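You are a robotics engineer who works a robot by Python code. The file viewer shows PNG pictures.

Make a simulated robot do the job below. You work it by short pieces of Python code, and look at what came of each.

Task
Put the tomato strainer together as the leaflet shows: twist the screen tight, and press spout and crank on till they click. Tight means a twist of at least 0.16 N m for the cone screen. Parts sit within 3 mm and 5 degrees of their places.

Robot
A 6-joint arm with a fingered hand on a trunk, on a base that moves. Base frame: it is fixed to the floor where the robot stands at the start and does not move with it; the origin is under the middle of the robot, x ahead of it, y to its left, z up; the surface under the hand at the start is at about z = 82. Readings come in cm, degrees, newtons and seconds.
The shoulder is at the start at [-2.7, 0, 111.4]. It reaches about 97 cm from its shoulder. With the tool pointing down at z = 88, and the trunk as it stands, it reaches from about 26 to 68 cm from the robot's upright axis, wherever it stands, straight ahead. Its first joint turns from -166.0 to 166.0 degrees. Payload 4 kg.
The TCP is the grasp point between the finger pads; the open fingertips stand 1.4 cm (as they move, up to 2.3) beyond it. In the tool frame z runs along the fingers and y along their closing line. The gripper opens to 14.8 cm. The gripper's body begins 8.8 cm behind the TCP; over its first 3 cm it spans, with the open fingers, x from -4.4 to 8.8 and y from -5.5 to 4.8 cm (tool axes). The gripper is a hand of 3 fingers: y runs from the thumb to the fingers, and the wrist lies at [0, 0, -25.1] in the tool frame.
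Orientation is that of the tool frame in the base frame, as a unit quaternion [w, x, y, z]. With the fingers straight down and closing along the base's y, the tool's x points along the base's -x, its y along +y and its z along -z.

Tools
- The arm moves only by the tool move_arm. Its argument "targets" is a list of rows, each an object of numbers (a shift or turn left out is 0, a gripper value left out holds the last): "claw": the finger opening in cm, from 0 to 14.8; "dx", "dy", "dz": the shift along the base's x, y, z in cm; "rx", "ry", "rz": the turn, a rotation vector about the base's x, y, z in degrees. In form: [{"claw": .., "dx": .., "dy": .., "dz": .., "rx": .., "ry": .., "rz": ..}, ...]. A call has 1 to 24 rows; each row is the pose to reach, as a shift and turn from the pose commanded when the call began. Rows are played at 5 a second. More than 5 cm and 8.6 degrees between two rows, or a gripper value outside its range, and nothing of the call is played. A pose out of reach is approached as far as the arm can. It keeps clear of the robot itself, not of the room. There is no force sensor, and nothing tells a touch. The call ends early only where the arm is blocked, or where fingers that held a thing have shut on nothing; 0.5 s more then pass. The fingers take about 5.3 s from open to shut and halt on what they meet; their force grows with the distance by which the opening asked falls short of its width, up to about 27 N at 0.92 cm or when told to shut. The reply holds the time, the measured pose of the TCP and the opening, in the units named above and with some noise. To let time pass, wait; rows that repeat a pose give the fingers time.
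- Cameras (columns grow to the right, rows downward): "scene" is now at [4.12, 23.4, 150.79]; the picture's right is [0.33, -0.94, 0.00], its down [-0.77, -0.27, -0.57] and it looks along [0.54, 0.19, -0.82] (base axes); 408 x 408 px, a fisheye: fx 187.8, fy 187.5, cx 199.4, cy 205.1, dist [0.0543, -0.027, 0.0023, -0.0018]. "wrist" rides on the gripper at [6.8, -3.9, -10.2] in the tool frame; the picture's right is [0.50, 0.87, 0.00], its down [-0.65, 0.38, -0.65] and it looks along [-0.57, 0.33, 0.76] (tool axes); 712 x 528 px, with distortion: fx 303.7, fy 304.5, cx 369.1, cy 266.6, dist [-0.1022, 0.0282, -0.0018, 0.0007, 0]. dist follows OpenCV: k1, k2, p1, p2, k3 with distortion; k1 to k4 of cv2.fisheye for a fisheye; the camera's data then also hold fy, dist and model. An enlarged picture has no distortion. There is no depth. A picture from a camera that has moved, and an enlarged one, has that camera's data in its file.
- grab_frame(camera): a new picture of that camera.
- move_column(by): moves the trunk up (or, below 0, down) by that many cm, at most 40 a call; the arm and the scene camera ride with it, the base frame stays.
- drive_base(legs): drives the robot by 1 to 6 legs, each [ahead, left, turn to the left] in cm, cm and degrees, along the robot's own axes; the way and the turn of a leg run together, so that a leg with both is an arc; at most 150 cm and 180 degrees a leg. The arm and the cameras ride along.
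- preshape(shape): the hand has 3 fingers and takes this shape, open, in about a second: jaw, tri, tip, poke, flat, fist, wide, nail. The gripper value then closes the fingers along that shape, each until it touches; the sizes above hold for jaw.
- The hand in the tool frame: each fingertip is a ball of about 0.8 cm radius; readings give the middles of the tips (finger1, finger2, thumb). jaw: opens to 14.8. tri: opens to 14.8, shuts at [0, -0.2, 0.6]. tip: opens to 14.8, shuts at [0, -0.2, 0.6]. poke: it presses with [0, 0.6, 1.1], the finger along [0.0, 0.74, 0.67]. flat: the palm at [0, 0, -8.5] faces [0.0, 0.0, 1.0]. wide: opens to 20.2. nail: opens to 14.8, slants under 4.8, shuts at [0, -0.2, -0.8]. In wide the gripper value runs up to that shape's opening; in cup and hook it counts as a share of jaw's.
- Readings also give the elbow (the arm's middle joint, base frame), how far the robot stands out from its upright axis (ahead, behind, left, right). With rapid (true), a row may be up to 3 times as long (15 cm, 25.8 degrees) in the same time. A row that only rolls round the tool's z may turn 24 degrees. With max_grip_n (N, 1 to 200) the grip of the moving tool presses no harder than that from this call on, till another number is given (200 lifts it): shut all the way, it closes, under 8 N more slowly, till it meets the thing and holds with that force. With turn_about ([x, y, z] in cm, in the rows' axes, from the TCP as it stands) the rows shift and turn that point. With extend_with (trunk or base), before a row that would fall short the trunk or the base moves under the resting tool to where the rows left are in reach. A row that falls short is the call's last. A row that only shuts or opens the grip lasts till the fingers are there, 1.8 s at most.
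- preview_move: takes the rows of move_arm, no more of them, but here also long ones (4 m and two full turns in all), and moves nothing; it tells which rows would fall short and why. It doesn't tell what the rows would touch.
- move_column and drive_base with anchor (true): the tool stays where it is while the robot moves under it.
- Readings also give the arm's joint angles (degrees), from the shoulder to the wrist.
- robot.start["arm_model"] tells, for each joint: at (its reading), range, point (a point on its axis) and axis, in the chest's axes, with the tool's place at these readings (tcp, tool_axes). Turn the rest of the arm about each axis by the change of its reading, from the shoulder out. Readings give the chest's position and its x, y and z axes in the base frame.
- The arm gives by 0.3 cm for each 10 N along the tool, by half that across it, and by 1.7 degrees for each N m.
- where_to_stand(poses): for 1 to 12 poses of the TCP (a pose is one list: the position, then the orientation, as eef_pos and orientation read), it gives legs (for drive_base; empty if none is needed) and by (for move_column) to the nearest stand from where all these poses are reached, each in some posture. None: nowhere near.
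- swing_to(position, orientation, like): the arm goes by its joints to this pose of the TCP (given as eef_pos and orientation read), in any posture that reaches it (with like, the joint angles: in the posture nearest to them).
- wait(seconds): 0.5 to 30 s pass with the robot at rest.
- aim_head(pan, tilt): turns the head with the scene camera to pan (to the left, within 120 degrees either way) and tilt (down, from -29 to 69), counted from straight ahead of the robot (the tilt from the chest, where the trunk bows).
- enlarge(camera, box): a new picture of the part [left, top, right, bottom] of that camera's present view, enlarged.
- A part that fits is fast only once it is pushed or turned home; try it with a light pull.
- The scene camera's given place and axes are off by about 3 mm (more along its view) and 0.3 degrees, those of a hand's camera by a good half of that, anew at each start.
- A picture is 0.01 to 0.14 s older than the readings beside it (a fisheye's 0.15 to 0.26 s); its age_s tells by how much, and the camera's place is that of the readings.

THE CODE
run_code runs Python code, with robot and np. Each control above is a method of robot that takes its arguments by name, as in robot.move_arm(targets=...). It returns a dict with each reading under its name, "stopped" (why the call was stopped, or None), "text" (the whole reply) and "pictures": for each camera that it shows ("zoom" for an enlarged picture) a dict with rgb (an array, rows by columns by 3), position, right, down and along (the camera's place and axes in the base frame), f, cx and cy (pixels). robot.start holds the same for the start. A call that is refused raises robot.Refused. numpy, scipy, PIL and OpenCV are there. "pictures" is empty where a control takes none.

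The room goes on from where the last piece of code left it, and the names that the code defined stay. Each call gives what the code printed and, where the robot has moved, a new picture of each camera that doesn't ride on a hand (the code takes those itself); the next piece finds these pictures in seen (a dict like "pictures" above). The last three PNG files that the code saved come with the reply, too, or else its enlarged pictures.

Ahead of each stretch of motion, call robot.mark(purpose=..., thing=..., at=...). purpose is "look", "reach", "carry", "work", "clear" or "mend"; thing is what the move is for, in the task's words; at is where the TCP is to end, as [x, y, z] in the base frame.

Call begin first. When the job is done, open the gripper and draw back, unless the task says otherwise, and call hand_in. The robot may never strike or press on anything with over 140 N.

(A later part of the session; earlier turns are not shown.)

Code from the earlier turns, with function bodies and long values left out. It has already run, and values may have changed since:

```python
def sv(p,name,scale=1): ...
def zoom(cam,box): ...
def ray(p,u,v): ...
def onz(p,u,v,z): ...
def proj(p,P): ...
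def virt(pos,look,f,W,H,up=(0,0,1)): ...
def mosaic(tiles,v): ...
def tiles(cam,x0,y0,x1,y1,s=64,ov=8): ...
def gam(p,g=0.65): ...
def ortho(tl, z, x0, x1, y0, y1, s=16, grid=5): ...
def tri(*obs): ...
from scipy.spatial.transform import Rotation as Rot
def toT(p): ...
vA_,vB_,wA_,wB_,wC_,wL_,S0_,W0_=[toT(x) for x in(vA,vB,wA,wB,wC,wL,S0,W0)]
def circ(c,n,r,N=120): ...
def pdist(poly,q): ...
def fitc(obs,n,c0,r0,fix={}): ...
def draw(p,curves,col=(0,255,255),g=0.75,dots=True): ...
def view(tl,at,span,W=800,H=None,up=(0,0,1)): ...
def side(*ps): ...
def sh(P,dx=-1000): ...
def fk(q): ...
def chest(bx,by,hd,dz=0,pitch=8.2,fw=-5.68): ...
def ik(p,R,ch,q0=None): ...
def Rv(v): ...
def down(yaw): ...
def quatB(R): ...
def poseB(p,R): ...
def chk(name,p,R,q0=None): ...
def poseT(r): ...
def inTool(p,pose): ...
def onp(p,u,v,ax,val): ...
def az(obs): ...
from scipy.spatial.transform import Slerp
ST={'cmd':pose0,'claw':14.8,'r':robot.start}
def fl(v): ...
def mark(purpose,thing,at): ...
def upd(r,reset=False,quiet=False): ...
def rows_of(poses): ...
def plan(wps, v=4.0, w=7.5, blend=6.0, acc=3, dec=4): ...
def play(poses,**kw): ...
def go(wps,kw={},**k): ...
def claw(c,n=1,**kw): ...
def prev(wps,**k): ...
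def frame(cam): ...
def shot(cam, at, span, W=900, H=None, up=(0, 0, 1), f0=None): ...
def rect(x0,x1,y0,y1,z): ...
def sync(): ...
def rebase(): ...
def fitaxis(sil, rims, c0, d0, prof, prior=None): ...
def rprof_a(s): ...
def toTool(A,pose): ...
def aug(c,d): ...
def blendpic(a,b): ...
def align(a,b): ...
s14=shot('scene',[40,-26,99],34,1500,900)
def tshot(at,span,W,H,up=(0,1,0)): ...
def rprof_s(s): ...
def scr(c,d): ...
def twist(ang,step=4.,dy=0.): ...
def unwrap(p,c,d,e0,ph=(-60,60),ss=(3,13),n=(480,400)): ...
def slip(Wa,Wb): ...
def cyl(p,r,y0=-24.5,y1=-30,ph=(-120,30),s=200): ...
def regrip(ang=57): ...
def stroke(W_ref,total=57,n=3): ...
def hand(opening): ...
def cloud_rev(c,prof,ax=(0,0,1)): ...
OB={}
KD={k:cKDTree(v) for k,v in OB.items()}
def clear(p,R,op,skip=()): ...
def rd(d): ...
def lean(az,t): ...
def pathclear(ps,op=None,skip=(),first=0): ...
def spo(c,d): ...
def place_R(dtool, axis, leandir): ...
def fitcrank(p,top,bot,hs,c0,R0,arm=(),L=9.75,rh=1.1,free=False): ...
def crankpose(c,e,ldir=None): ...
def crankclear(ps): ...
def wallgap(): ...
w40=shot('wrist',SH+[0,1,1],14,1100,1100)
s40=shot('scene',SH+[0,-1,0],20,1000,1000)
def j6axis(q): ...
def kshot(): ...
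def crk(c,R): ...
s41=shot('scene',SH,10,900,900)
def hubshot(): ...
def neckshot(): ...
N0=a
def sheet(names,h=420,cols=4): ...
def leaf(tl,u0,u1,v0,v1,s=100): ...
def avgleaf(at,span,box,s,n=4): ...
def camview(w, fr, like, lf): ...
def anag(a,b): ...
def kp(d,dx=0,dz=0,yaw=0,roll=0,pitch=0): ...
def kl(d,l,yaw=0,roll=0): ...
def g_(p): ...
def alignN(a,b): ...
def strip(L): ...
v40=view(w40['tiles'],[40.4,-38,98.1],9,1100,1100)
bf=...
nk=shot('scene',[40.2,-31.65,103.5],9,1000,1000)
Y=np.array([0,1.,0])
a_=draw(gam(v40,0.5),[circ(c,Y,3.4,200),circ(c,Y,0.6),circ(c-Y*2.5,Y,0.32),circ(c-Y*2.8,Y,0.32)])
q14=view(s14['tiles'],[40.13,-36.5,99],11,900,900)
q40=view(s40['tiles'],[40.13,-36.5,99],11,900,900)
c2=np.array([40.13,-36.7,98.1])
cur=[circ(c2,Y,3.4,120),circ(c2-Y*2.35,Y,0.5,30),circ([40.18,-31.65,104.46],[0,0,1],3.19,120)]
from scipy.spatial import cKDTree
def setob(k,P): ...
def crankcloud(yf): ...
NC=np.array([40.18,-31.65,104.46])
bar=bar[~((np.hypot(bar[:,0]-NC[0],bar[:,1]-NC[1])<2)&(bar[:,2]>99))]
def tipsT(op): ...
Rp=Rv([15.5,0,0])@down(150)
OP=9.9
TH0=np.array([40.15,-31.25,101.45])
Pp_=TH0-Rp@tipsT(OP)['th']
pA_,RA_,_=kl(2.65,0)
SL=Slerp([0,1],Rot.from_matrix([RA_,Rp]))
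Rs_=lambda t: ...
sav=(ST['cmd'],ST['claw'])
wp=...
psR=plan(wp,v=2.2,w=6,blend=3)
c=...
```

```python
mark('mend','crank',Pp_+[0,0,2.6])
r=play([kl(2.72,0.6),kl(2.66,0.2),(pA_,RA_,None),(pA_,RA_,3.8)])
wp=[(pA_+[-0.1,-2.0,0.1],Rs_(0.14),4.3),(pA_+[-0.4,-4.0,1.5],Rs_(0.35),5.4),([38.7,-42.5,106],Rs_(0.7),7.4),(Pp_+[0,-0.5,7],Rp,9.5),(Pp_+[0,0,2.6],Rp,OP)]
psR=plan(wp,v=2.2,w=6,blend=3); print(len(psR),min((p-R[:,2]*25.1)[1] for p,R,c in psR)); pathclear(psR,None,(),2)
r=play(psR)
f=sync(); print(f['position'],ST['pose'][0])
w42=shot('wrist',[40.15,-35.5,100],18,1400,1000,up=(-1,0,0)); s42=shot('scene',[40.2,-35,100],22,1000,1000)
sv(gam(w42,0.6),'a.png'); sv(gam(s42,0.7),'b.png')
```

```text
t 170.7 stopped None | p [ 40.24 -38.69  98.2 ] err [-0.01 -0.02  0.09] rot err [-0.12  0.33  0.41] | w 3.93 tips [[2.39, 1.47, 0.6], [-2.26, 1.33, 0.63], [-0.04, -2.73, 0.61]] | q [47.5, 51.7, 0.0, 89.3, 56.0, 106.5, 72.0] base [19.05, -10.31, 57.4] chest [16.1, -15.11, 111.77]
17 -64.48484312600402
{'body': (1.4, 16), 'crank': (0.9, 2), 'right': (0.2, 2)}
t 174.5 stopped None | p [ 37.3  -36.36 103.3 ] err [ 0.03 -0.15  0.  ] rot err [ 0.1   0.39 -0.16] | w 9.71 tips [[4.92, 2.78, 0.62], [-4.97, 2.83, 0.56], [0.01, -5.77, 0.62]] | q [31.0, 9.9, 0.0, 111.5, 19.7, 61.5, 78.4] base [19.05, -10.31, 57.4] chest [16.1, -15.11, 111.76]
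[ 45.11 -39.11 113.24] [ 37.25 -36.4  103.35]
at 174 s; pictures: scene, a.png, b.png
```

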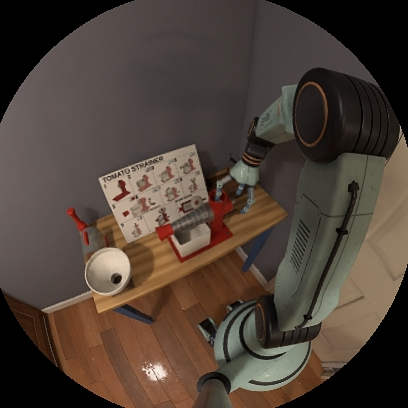

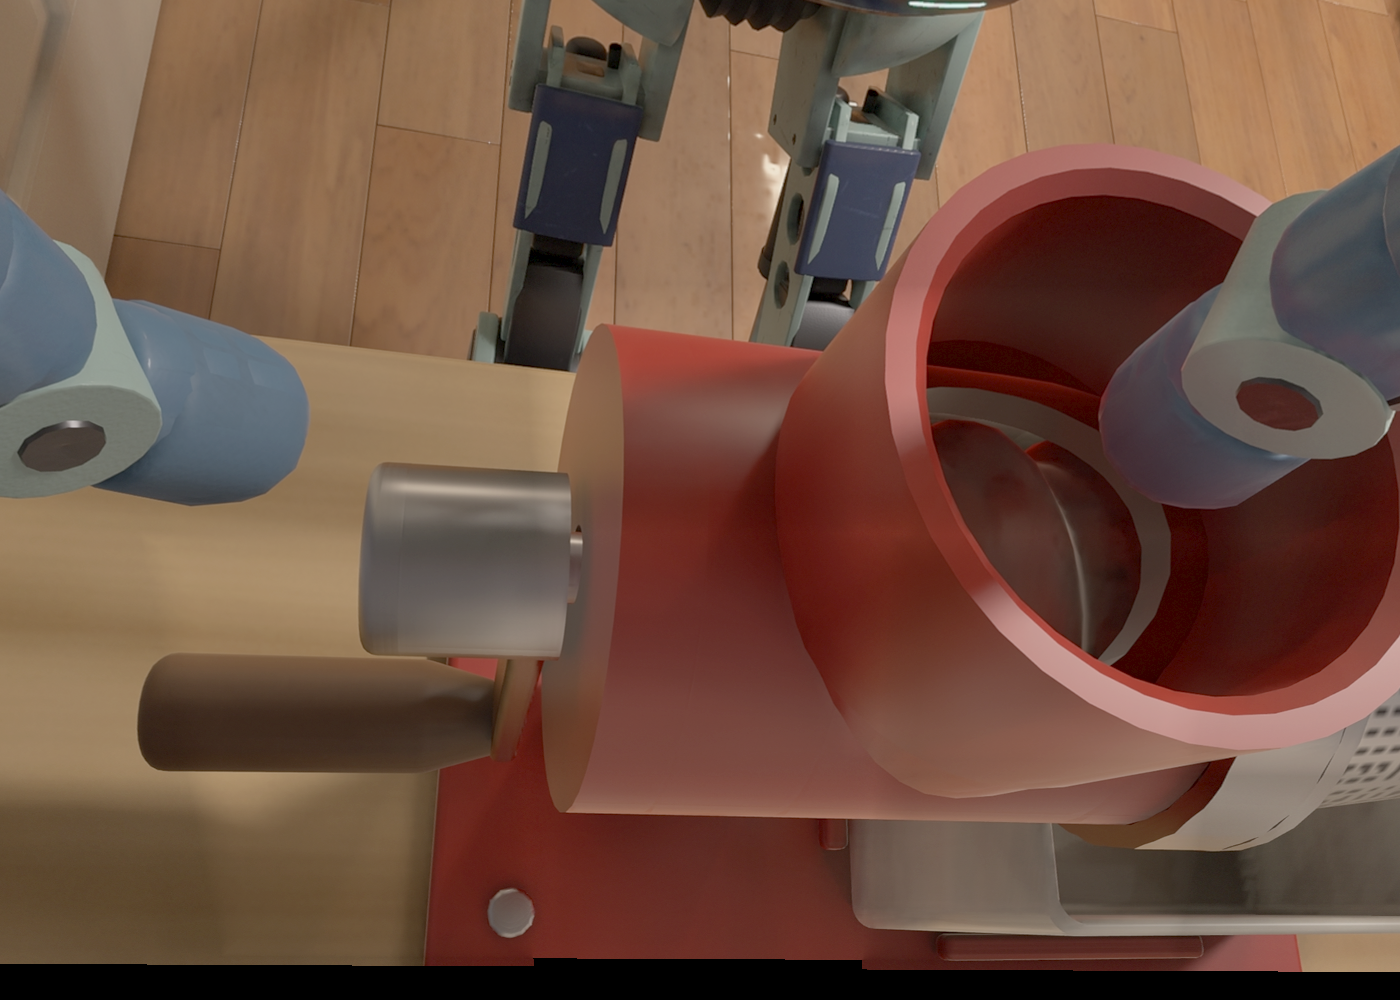

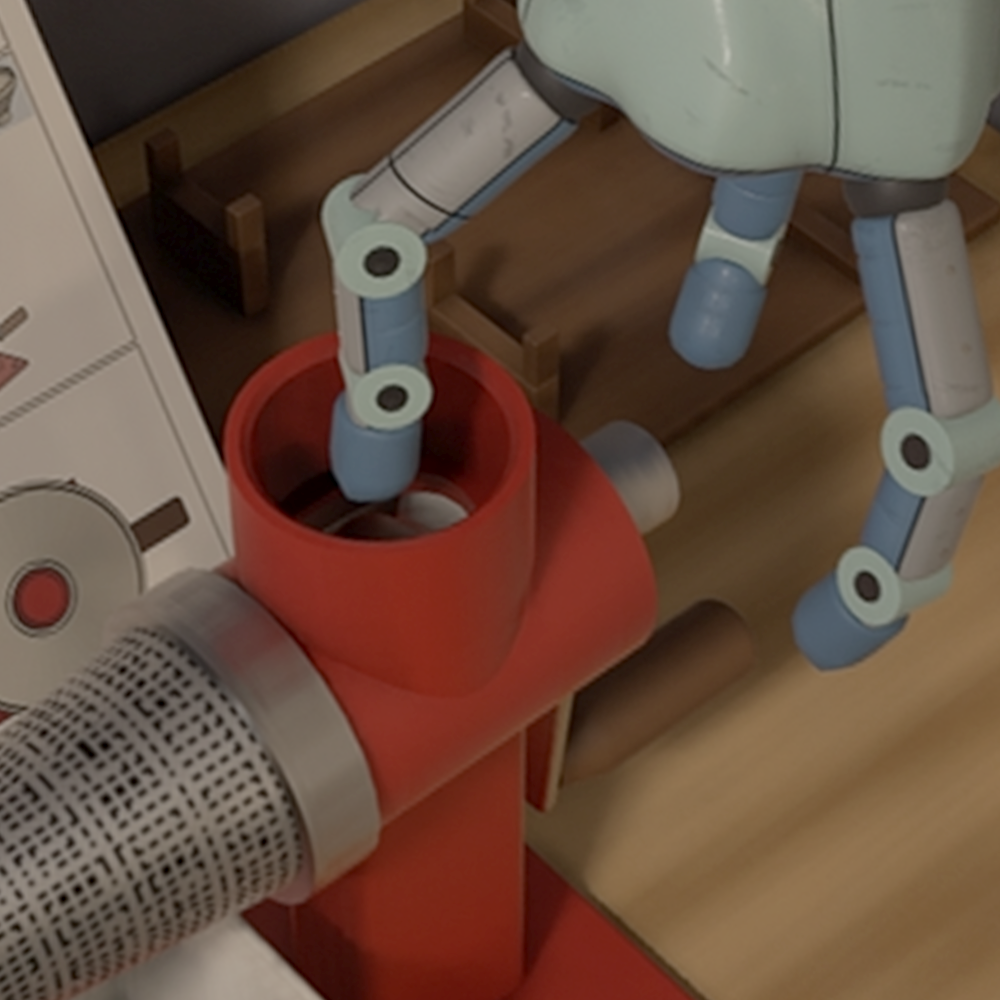

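```python
Z=np.array([0,0,1.])
print('neck',fitc([(w42,[(1100,144),(1000,168),(930,232),(890,320),(888,420),(925,535),(1000,640),(1100,716),(1200,748),(1290,746),(1370,708),(1200,163)])],Z,[40.2,-31.6,104.4],3.19,fix={3:3.19}))
print('bf',fitc([(w42,[(603,325),(618,370),(623,450),(619,560),(608,660),(590,760),(568,811),(548,775),(543,700),(562,450),(582,360)])],Y,[40.2,-36.6,98.1],3.3,fix={2:98.05}))
print('hubface',fitc([(w42,[(570,476),(570,520),(567,590),(562,640),(557,656)])],Y,[40.2,-36.9,98.1],1.3,fix={2:98.05,3:1.3}))
print('hubtop',fitc([(w42,[(376,466),(364,510),(359,570),(360,620),(368,650)])],Y,[40.2,-39.5,98.1],1.2,fix={2:98.05,3:1.2}))
g42=shot('wrist',[40.15,-37.5,98.1],6,1000,800,up=(-1,0,0)); n42=shot('wrist',[40.15,-31.6,100.8],7,1000,800,up=(-1,0,0))
sv(side(gam(g42,0.6),gam(n42,0.4)),'a.png')
N8=neckshot(); sv(strip([(n,globals()[n]) for n in ['N2','N4','N7']]+[('N8',N8)]),'b.png')
```

```text
neck (array([ 40.6 , -31.81, 104.6 ,   3.19]), 3.4251014034371576)
bf (array([ 40.57, -36.77,  98.05,   3.33]), 1.2378525891889305)
hubface (array([ 40.62, -37.02,  98.05,   1.3 ]), 1.9358440751011818)
hubtop (array([ 40.68, -39.57,  98.05,   1.2 ]), 5.297719091216246)
at 174 s; pictures: a.png, b.png
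```

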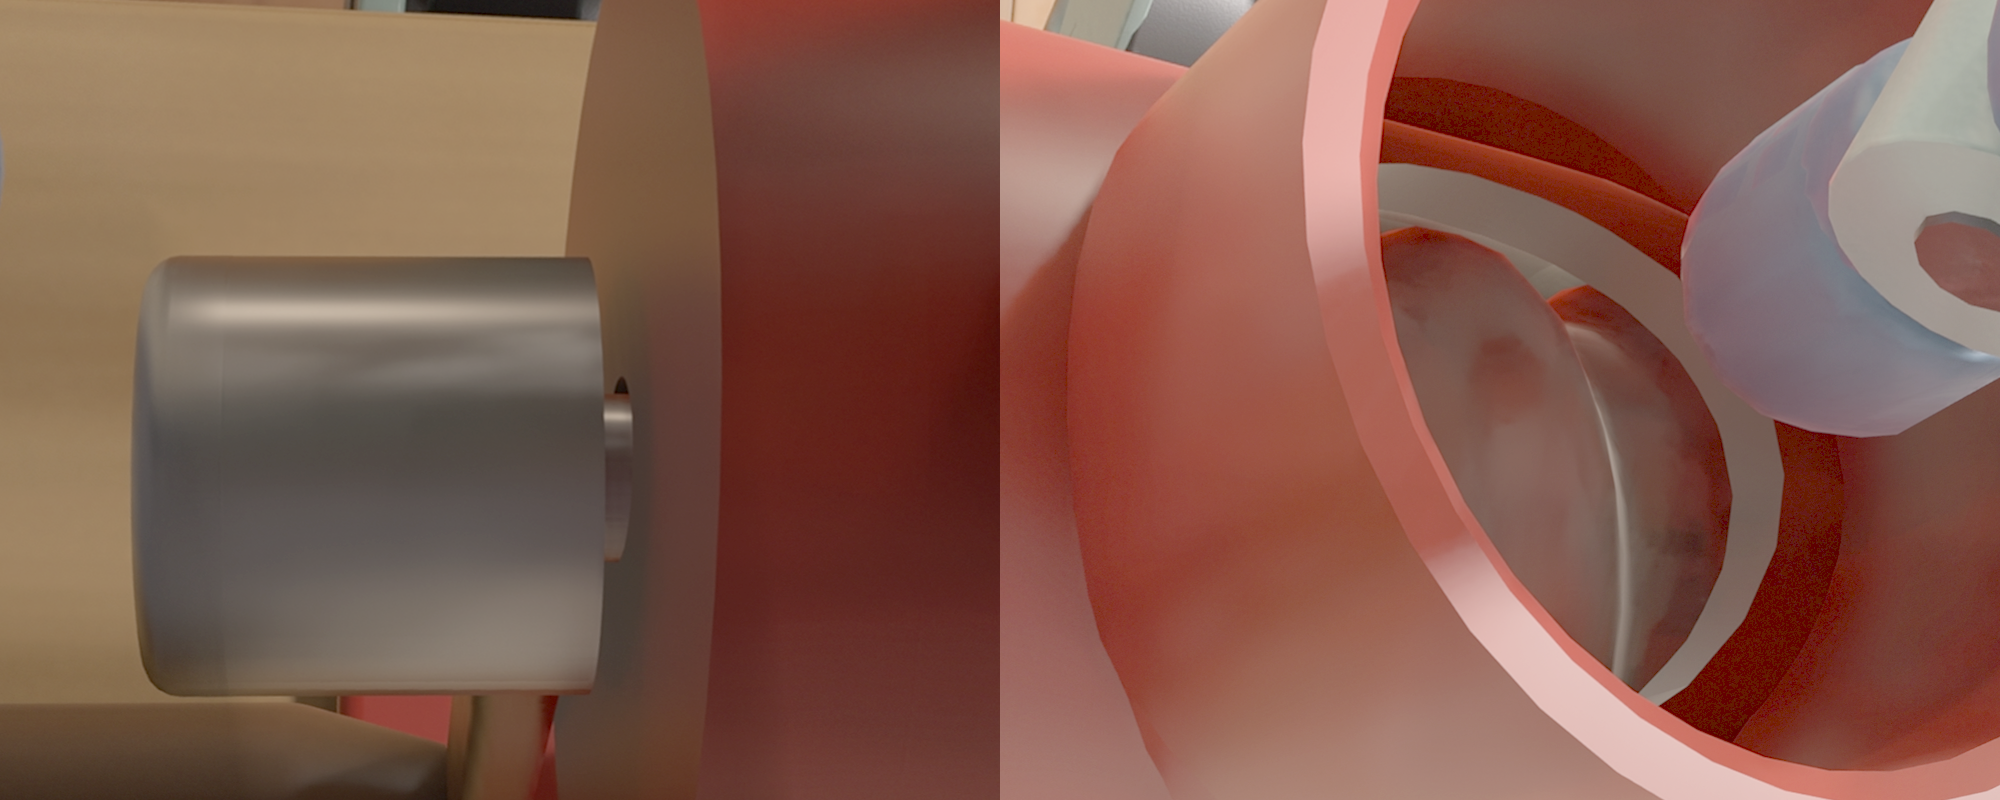

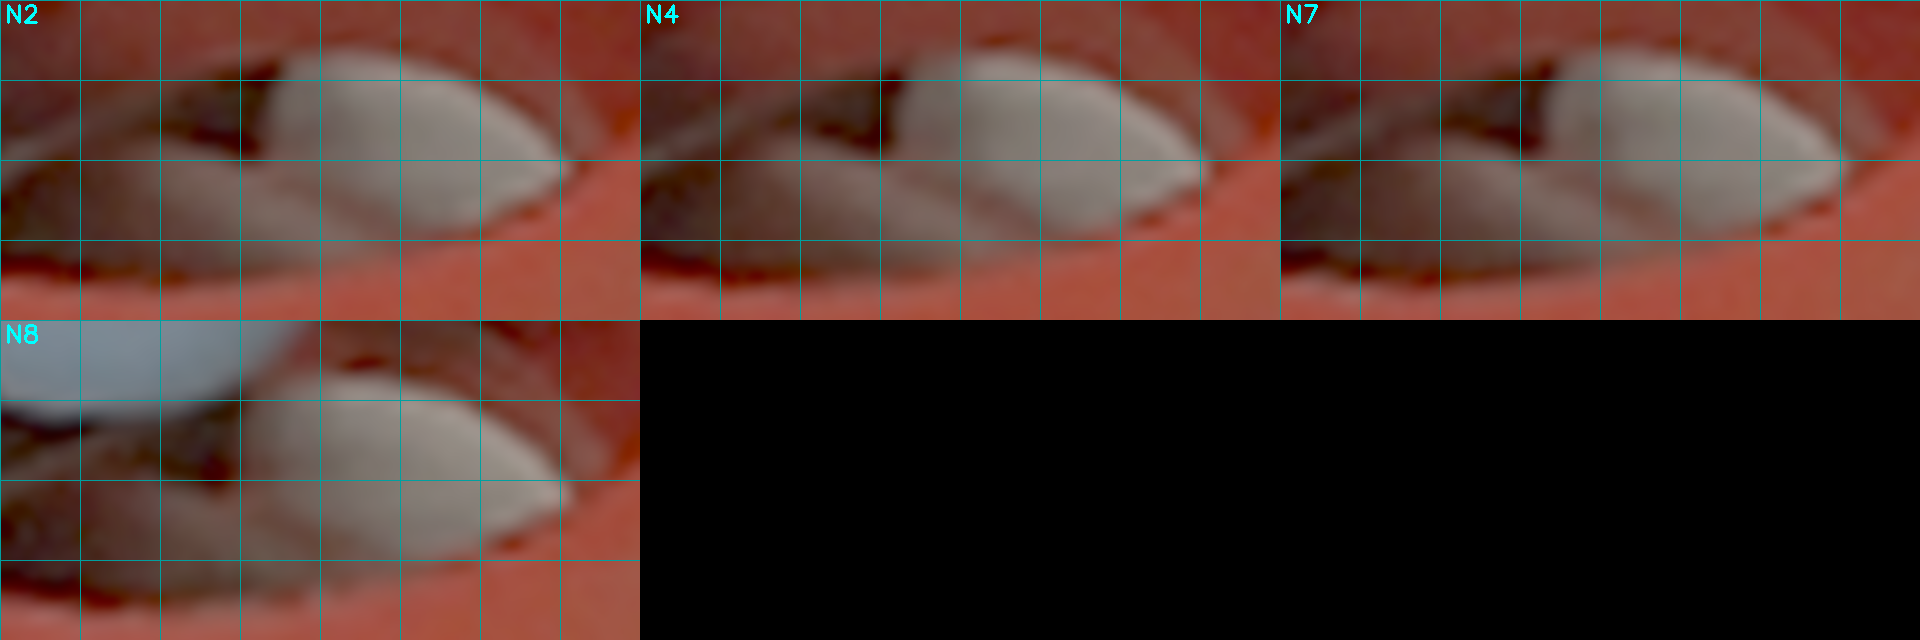

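```python
Pq_=Pp_+[0.15,0.05,0]
def pq(dy,dz,c=None,dx=0): return (Pq_+[dx,dy,dz],Rp,c)
mark('mend','auger',pq(-1.0,-0.9)[0])
r=play([pq(0,2.1),pq(0,1.3),pq(0,0.6),pq(0,0.1),pq(-0.05,-0.3),pq(-0.2,-0.6),pq(-0.45,-0.8),pq(-0.75,-0.9),pq(-1.0,-0.9)])
f=sync(); print('cam err',ST['pose'][0]-ST['cmd'][0])
w43=shot('wrist',[40.15,-35.5,100],18,1400,1000,up=(-1,0,0)); s43=shot('scene',[40.2,-35,100],22,1000,1000)
g43=shot('wrist',[40.15,-38.5,98.1],7,1000,800,up=(-1,0,0))
sv(gam(w43,0.6),'a.png'); sv(gam(s43,0.7),'b.png'); sv(gam(g43,0.6),'c.png')
```

```text
t 176.7 stopped None | p [ 37.48 -37.09 100.15] err [0.05 0.07 0.35] rot err [ 0.86 -0.22  0.26] | w 9.89 tips [[4.92, 2.78, 0.62], [-4.97, 2.83, 0.56], [-0.06, -6.19, 0.62]] | q [32.0, 13.7, 0.0, 112.5, 21.7, 57.6, 74.4] base [19.05, -10.31, 57.4] chest [16.04, -15.08, 111.8]
cam err [0.01 0.06 0.52]
at 177 s; pictures: scene, a.png, b.png, c.png
```

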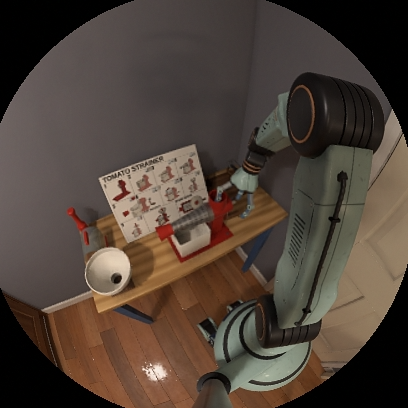

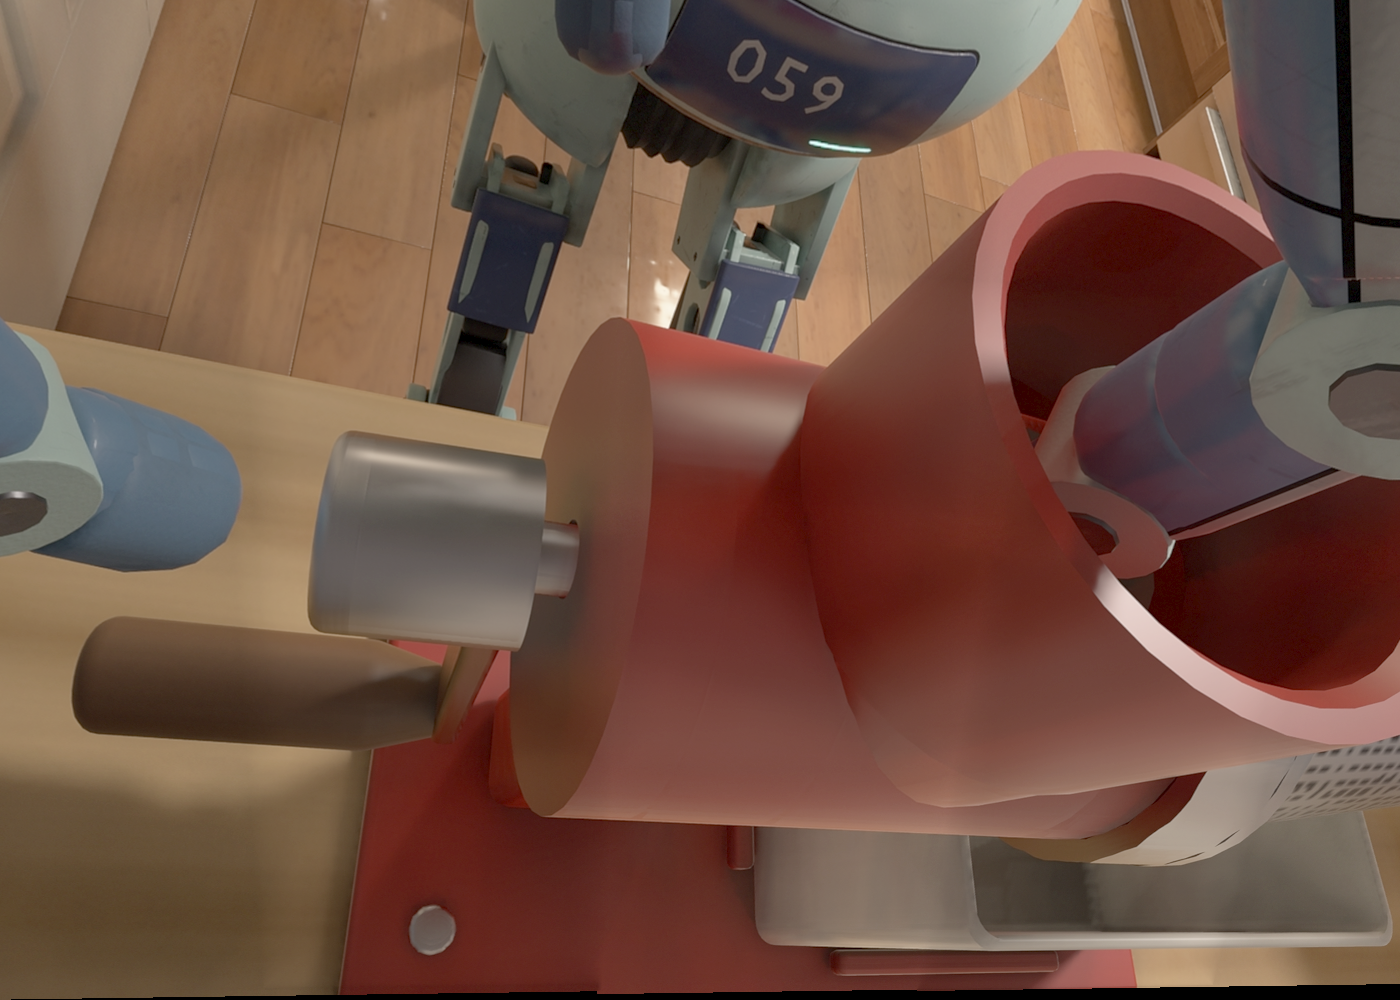

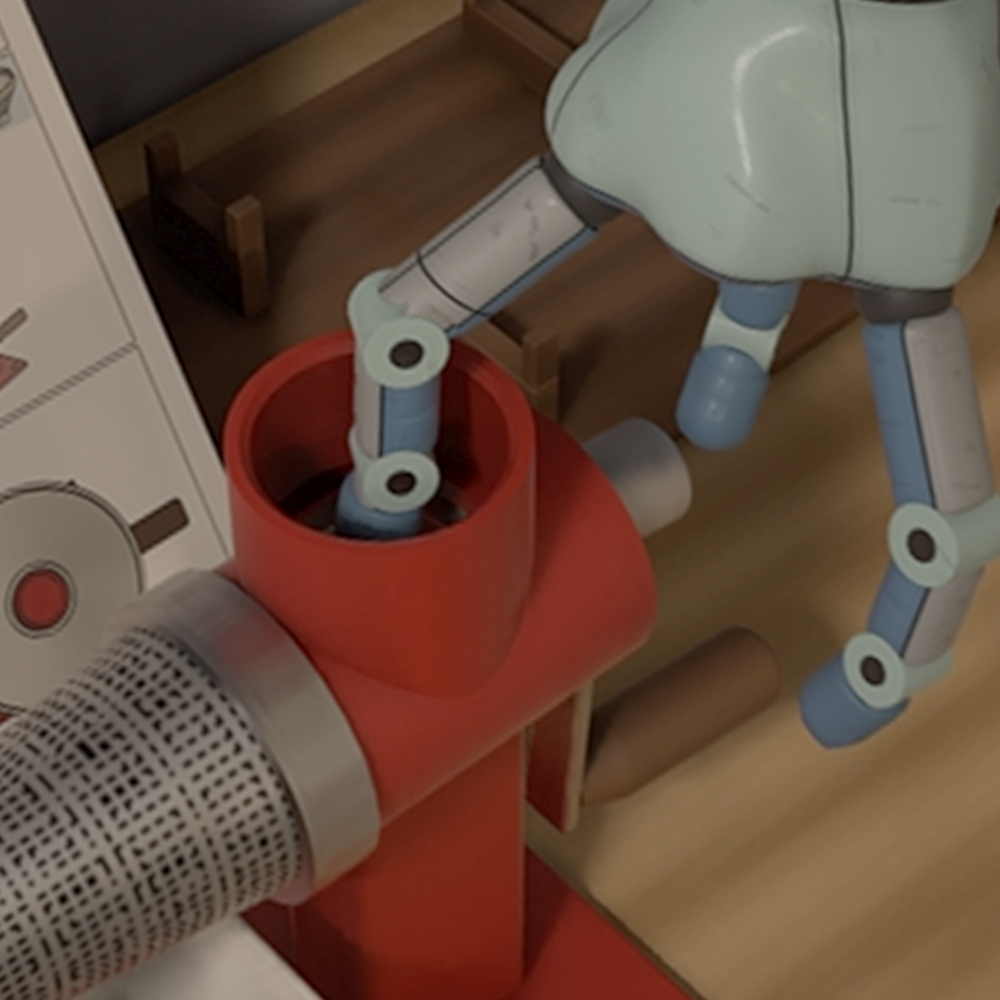

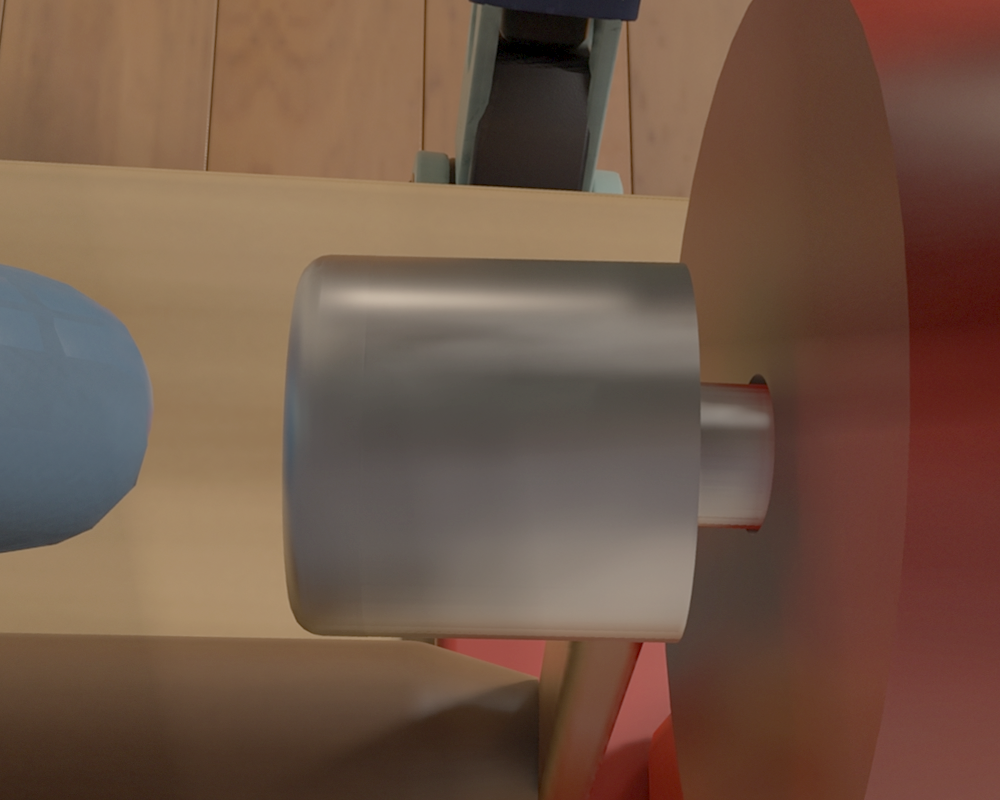

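```python
PIV=np.array([40.3,-32.0,101.2])
def pr(dx,dy,dz,t,c=None):
    Q=Rv([t,0,0]); return (PIV+Q@(Pq_+[dx,dy,dz]-PIV),Q@Rp,c)
mark('work','crank',pr(0.4,-0.7,-1.1,3)[0])
r=play([pr(0.08,-1.0,-1.0,0.7,9.4),pr(0.18,-1.0,-1.05,1.5,8.9),pr(0.28,-0.92,-1.1,2.3,8.4),pr(0.36,-0.82,-1.1,3,7.9),pr(0.4,-0.74,-1.1,3,7.5),pr(0.4,-0.7,-1.1,3,7.1)])
def look():
    f=sync(); print('cam err',ST['pose'][0]-ST['cmd'][0],'tips',[np.round(ST['pose'][0]+ST['pose'][1]@t,2).tolist() for t in ST['r']['fingertips']])
    s_=shot('scene',[40.2,-35,100],22,1000,1000); g=shot('wrist',[40.15,-38.5,98.1],7,1000,800,up=(-1,0,0)); sv(gam(g,0.6),'a.png'); sv(gam(s_,0.7),'b.png'); return g,s_
g44,s44=look()
```

```text
t 179.5 stopped None | p [ 38.08 -37.   100.24] err [ 0.25 -0.24  0.89] rot err [ 1.49 -1.03 -0.33] | w 7.63 tips [[3.9, 2.21, 0.61], [-3.71, 2.08, 0.65], [0.06, -4.89, 0.62]] | q [33.3, 15.3, 0.0, 110.8, 25.2, 60.0, 71.8] base [19.05, -10.31, 57.4] chest [16.04, -15.17, 111.73]
cam err [ 0.29 -0.35  0.87] tips [[40.4, -40.56, 98.37], [33.88, -36.82, 99.55], [40.63, -32.97, 101.11]]
at 179 s; pictures: scene, a.png, b.png
```

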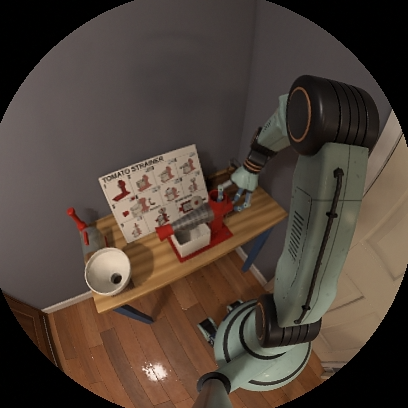

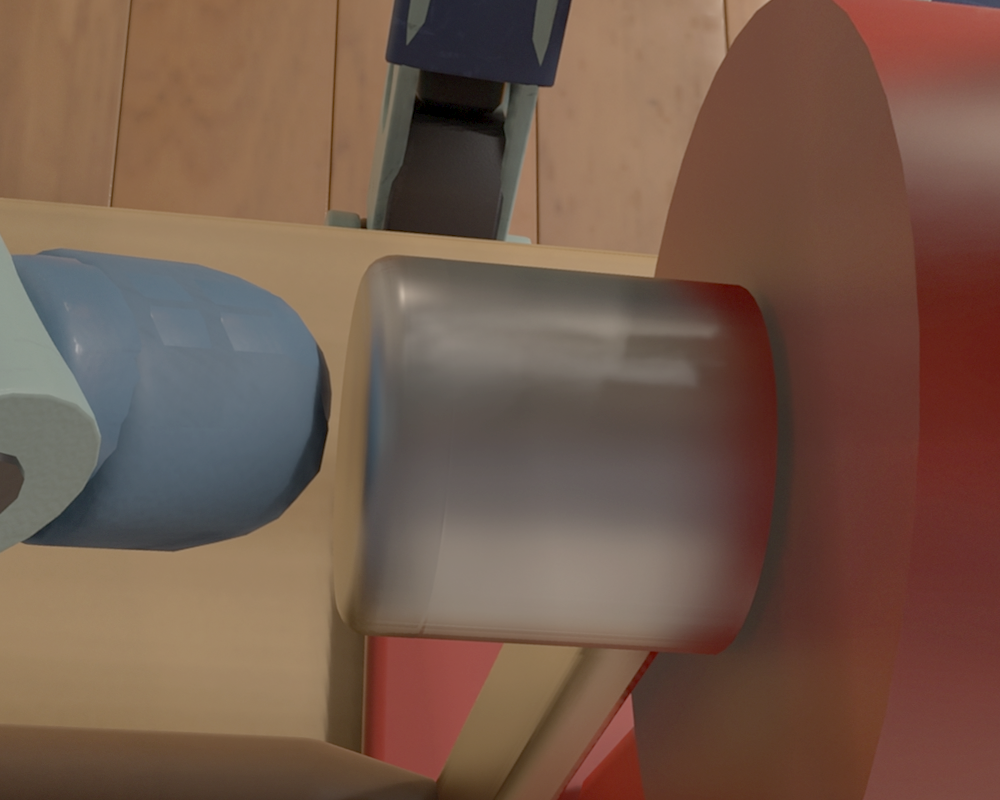

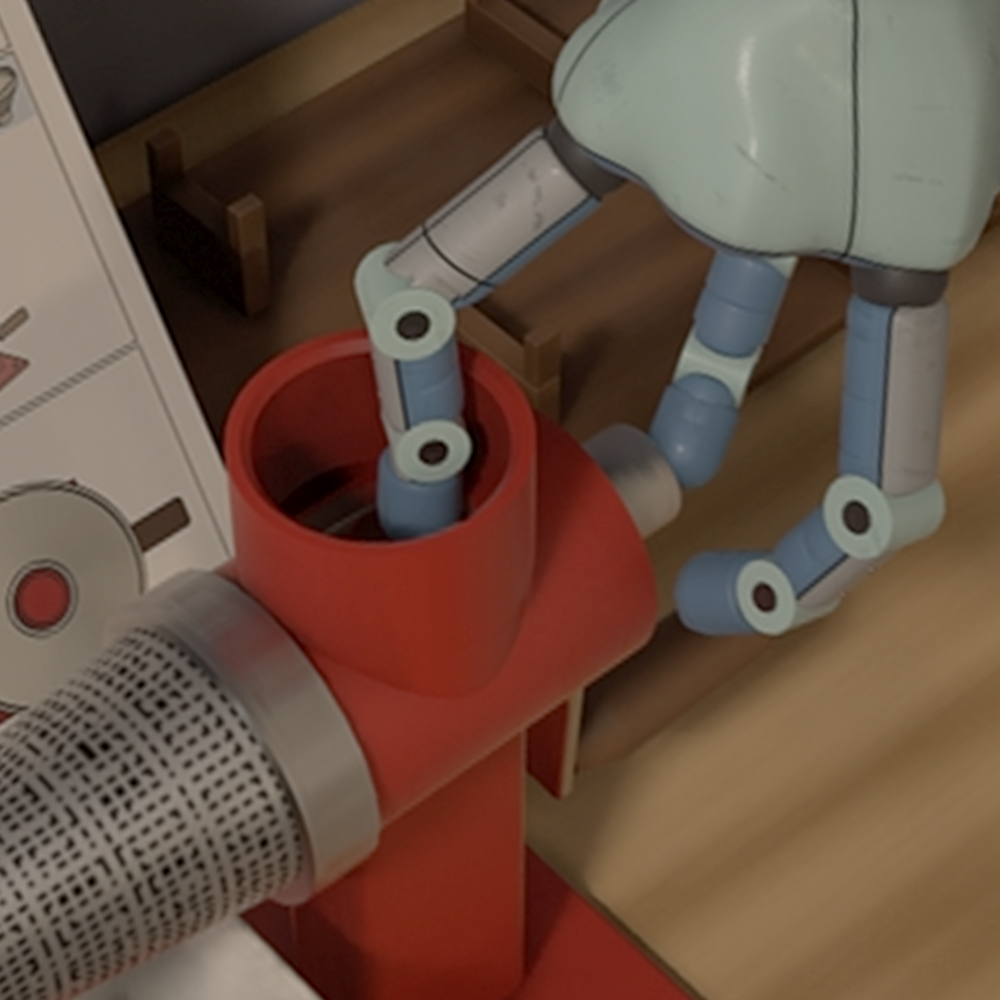

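```python
print('bf',fitc([(g44,[(770,2),(720,70),(680,170),(656,270),(633,700),(645,790),(838,2),(878,70),(905,180),(919,340),(912,500),(885,680),(845,798)])],Y,[40.5,-36.6,98.1],3.3,fix={2:98.05}))
print('hubface',fitc([(g44,[(748,289),(768,330),(777,420),(771,520),(755,600),(735,646)])],Y,[40.5,-36.9,98.1],1.3,fix={2:98.0,3:1.3}))
print('43 bf',fitc([(g43,[(750,2),(712,100),(690,200),(668,660),(688,790),(857,2),(890,100),(906,250),(909,420),(898,600),(865,795)])],Y,[40.5,-36.6,98.1],3.3,fix={2:98.05}))
print('43 hubface',fitc([(g43,[(688,268),(697,330),(700,440),(697,550),(686,630)])],Y,[40.5,-36.9,98.1],1.3,fix={2:98.0,3:1.3}))
w44=shot('wrist',[40.15,-35.5,100],18,1400,1000,up=(-1,0,0)); sv(gam(w44,0.6),'a.png'); N9=neckshot(); sv(side(gam(N0,0.45),gam(N9,0.4)),'b.png')
```

```text
bf (array([ 40.46, -36.76,  98.05,   3.3 ]), 3.194203043538254)
hubface (array([ 40.53, -36.88,  98.  ,   1.3 ]), 1.6109023929251804)
43 bf (array([ 40.38, -36.66,  98.05,   3.39]), 1.492075054604286)
43 hubface (array([ 40.38, -36.94,  98.  ,   1.3 ]), 17.343919018250276)
at 179 s; pictures: a.png, b.png
```

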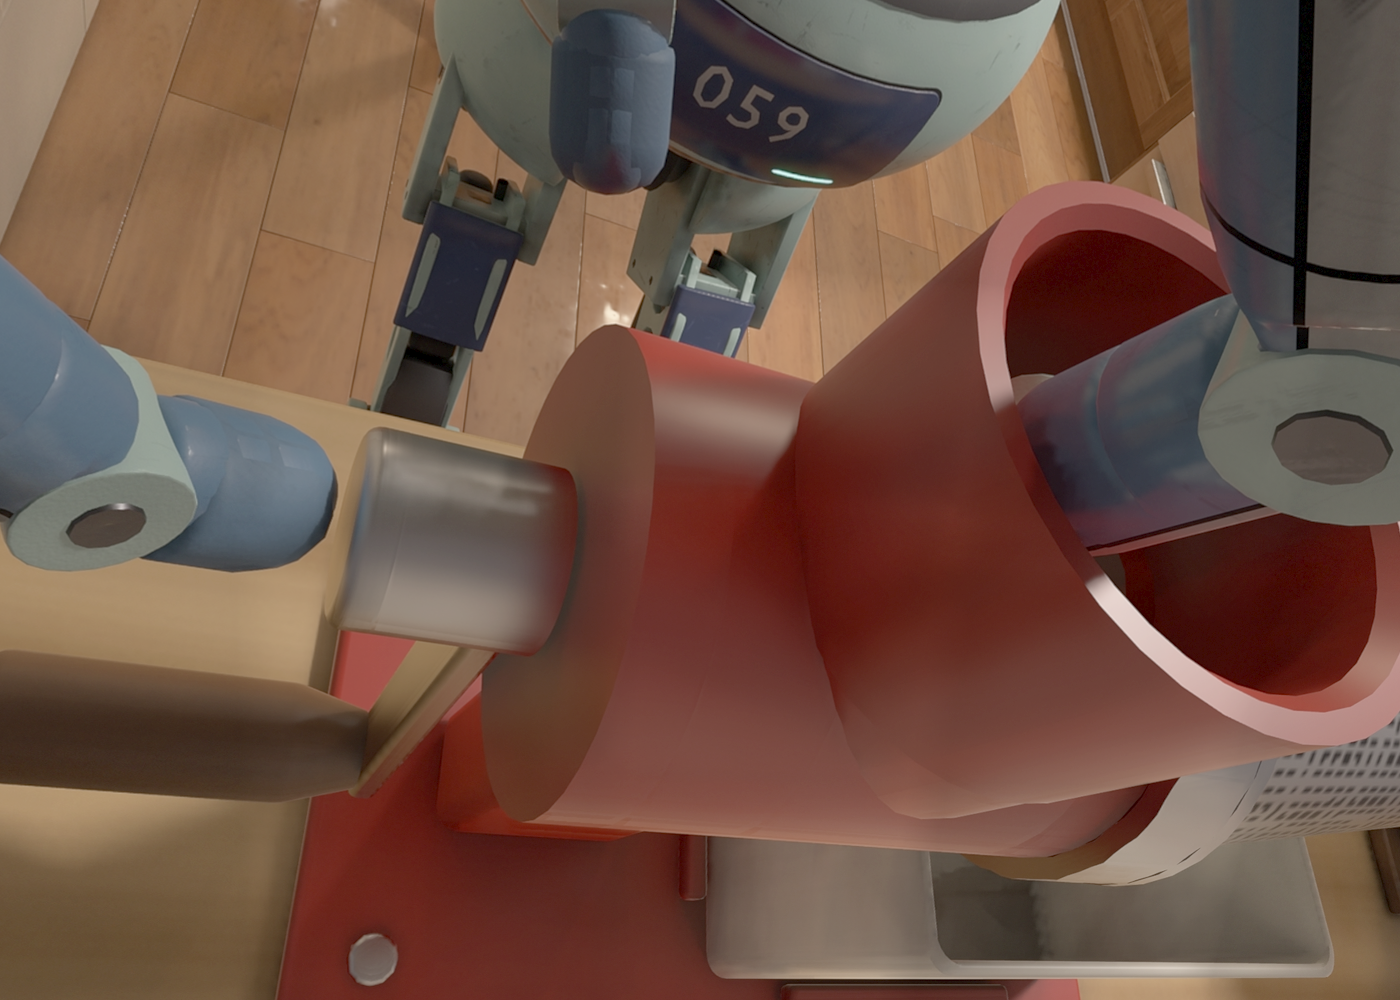

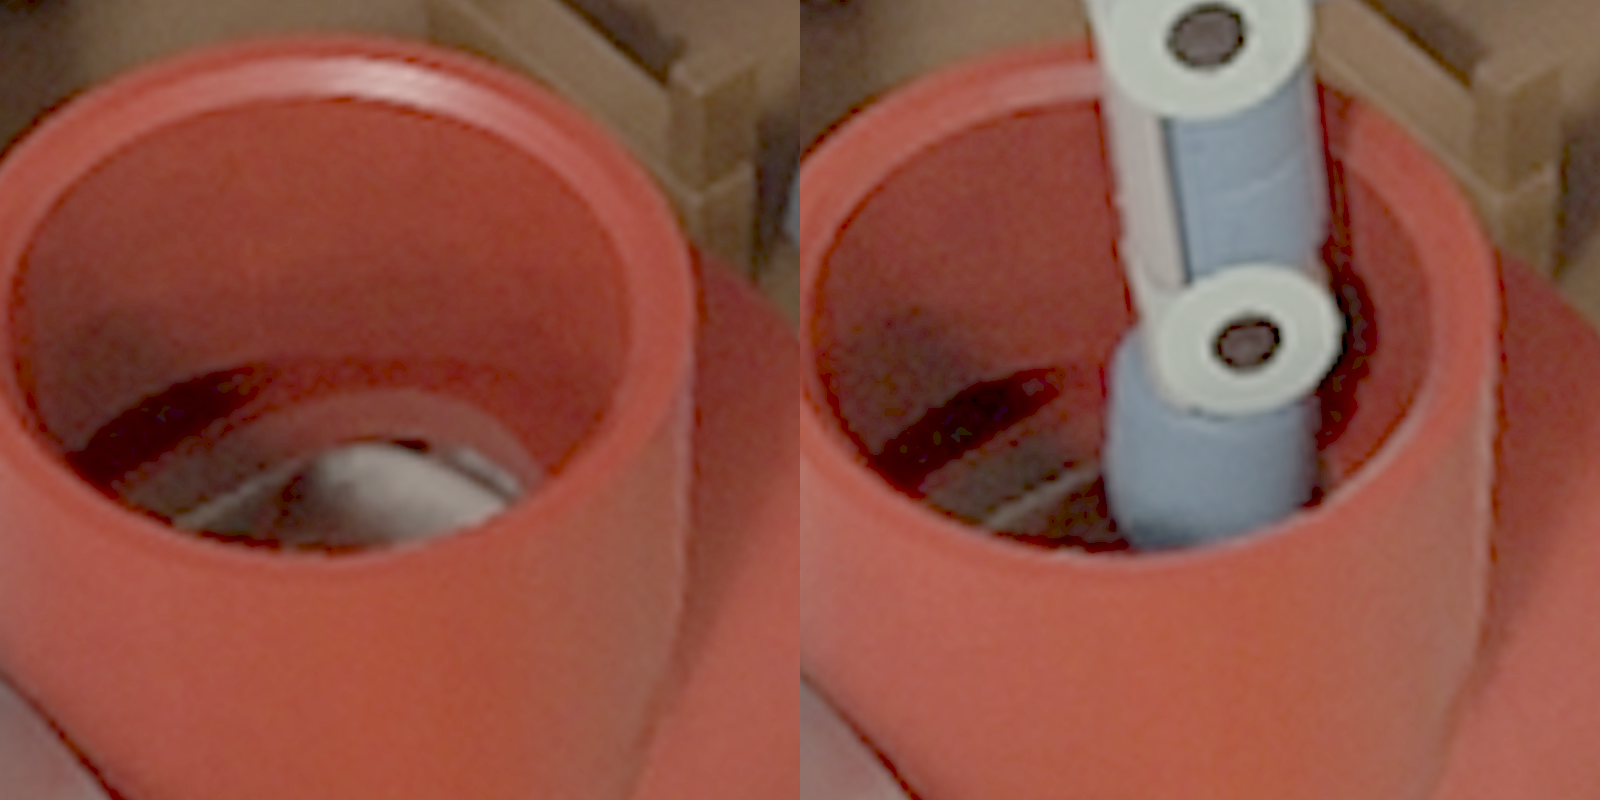

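```python
def pt(x,y,dz,t,c):
    # pose by the unloaded thumb tip's place
    R=Rv([t,0,0])@Rp; return (np.array([x,y,101.45+dz])-R@tipsT(c)['th'],R,c)
print(ST['cmd'][0]+ST['cmd'][1]@tipsT(7.1)['th'])
ps=[pt(40.15,-33.0,-0.6,3,7.1),pt(40.3,-32.8,0.2,3,7.6),pt(40.3,-32.2,0.6,3,8.15),pt(40.3,-31.6,0.6,2,8.7),pt(40.25,-31.2,0.5,1,9.25),pt(40.2,-30.95,0.3,0,9.8),pt(40.2,-30.9,-0.1,0,9.8),pt(40.15,-31.1,-0.5,0,9.8),pt(40.1,-31.5,-0.75,0,9.8),pt(40.05,-31.9,-0.85,0,9.8),pt(40.05,-32.3,-0.85,0,9.8),pt(40.05,-32.55,-0.85,0,9.8)]
print([np.round(p+R@tipsT(c)['f1'],2).tolist() for p,R,c in ps])
mark('mend','auger',ps[-1][0])
r=play(ps)
g45,s45=look()
```

```text
[ 40.   -33.01  99.97]
[[40.15, -40.15, 98.46], [40.3, -40.36, 99.12], [40.3, -40.21, 99.37], [40.3, -40.11, 99.37], [40.25, -40.21, 99.28], [40.2, -40.46, 99.11], [40.2, -40.41, 98.71], [40.15, -40.61, 98.31], [40.1, -41.01, 98.06], [40.05, -41.41, 97.96], [40.05, -41.81, 97.96], [40.05, -42.06, 97.96]]
t 182.4 stopped None | p [ 37.3  -37.32 100.22] err [0.1  0.15 0.36] rot err [ 0.86 -0.22  0.26] | w 9.85 tips [[4.88, 2.72, 0.6], [-4.9, 2.8, 0.63], [0.0, -6.08, 0.62]] | q [32.5, 13.7, 0.0, 112.4, 21.8, 57.9, 73.9] base [19.05, -10.31, 57.4] chest [15.98, -15.14, 111.79]
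cam err [0.06 0.15 0.24] tips [[40.15, -41.73, 98.17], [31.62, -37.14, 99.47], [40.27, -32.08, 101.01]]
at 182 s; pictures: scene, a.png, b.png
```

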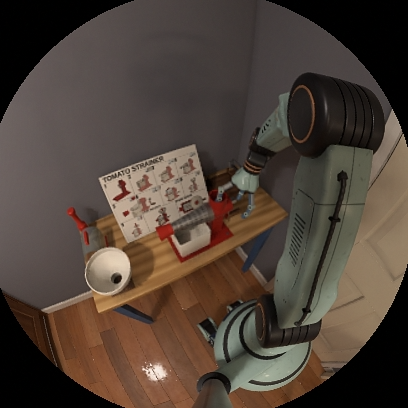

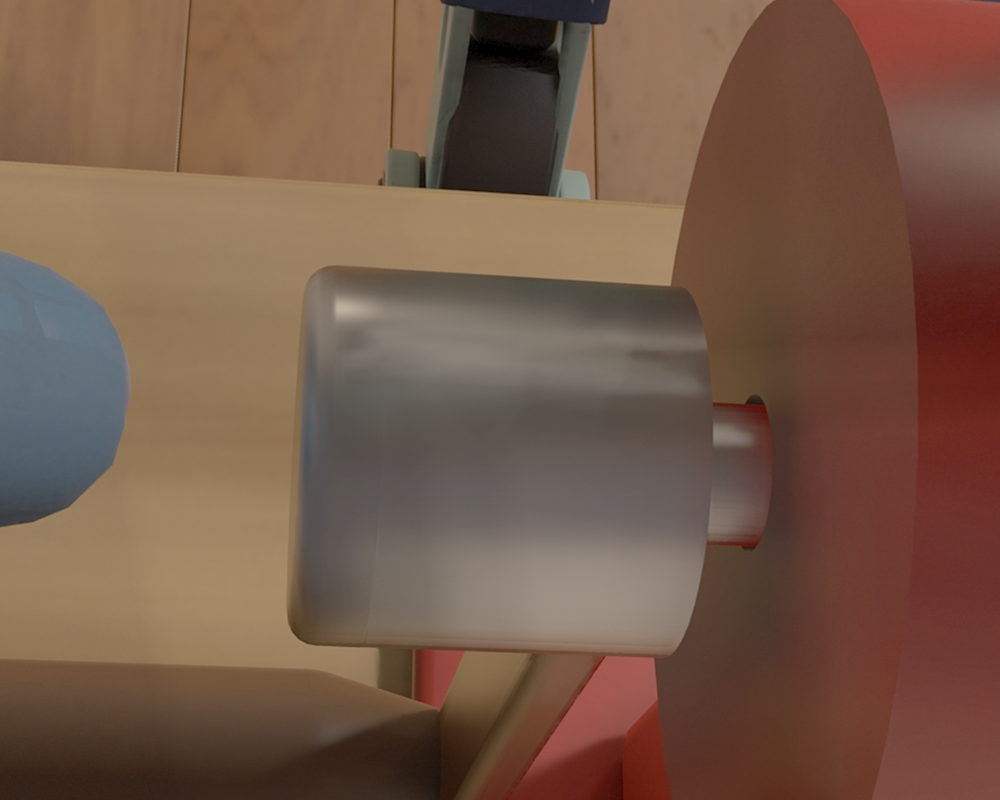

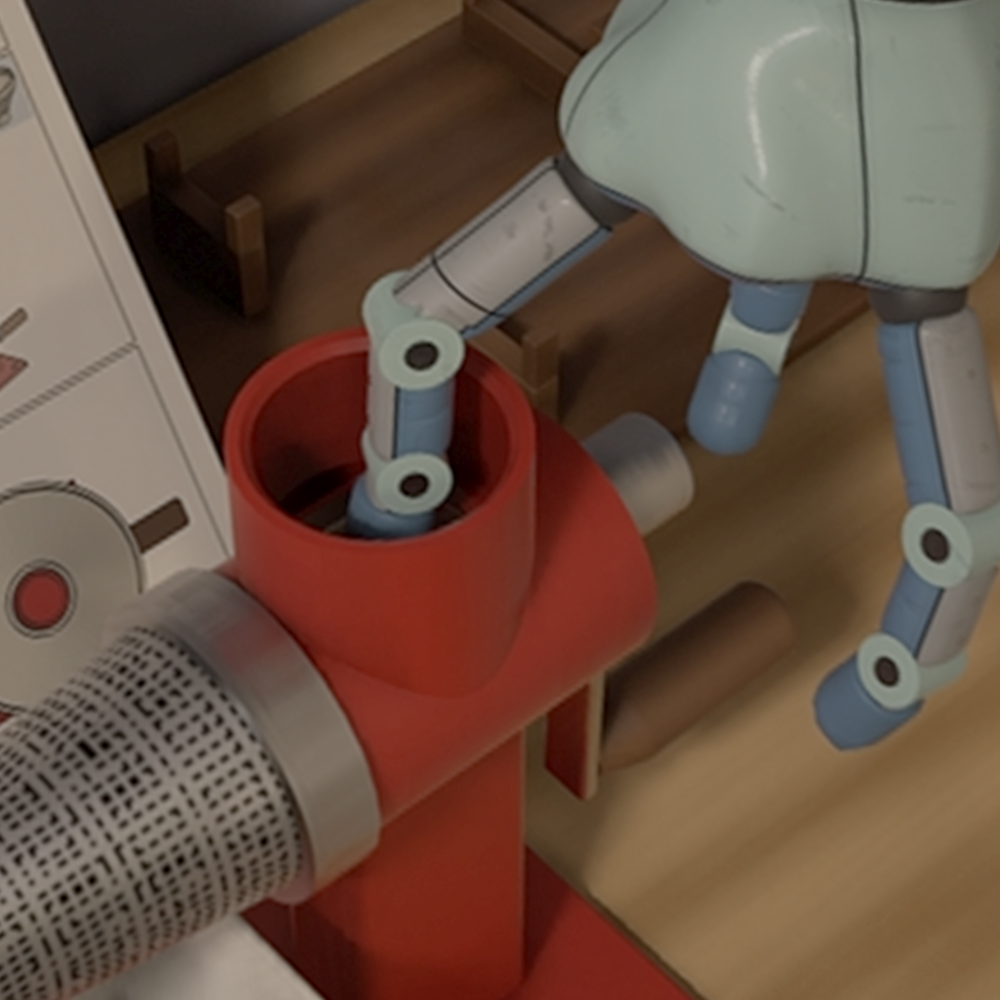

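```python
b45=fitc([(g45,[(775,2),(730,70),(695,180),(673,280),(657,665),(668,790),(836,2),(880,90),(908,220),(918,380),(912,550),(895,700),(873,798)])],Y,[40.5,-36.6,98.1],3.3,fix={3:3.3}); print('bf',b45)
print('hubface',fitc([(g45,[(688,292),(704,330),(713,420),(709,520),(694,600),(674,650)])],Y,[40.4,-37.4,98.1],1.3,fix={2:b45[0][2]-0.05,3:1.3}))
b43=fitc([(g43,[(750,2),(712,100),(690,200),(668,660),(688,790),(857,2),(890,100),(906,250),(909,420),(898,600),(865,795)])],Y,[40.5,-36.6,98.1],3.3,fix={3:3.3}); print(b43)
print('43 hubface',fitc([(g43,[(688,268),(697,330),(700,440),(697,550),(686,630)])],Y,[40.4,-37.5,98.1],1.3,fix={2:b43[0][2]-0.05,3:1.3}))
w45=shot('wrist',[40.15,-39.5,95],18,1200,900,up=(-1,0,0))
def cmodel(c,gap,roll=0):
    c=np.array(c[:3])-Y*gap; h=c+Rv([0,roll,0])@[0,0,-9.75]
    return [circ(c,Y,1.3),circ(c-Y*2.6,Y,1.1),circ(h-Y*2.1,Y,1.15),circ(h-Y*7.45,Y,0.9),circ(h-Y*0.6,Y,0.6)]
sv(draw(gam(w45,0.6),cmodel(b45[0],0.6)),'a.png')
sv(draw(gam(view(w43['tiles'],[40.15,-39.5,95],18,1200,900),0.6),cmodel(b43[0],0.6)),'b.png')
```

```text
bf (array([ 40.63, -36.73,  98.17,   3.3 ]), 1.5891902038922696)
hubface (array([ 40.62, -37.33,  98.12,   1.3 ]), 1.0435347384739146)
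(array([ 40.51, -36.75,  98.37,   3.3 ]), 1.492075055960584)
43 hubface (array([ 40.61, -37.38,  98.32,   1.3 ]), 5.296475231822159)
at 182 s; pictures: a.png, b.png
```

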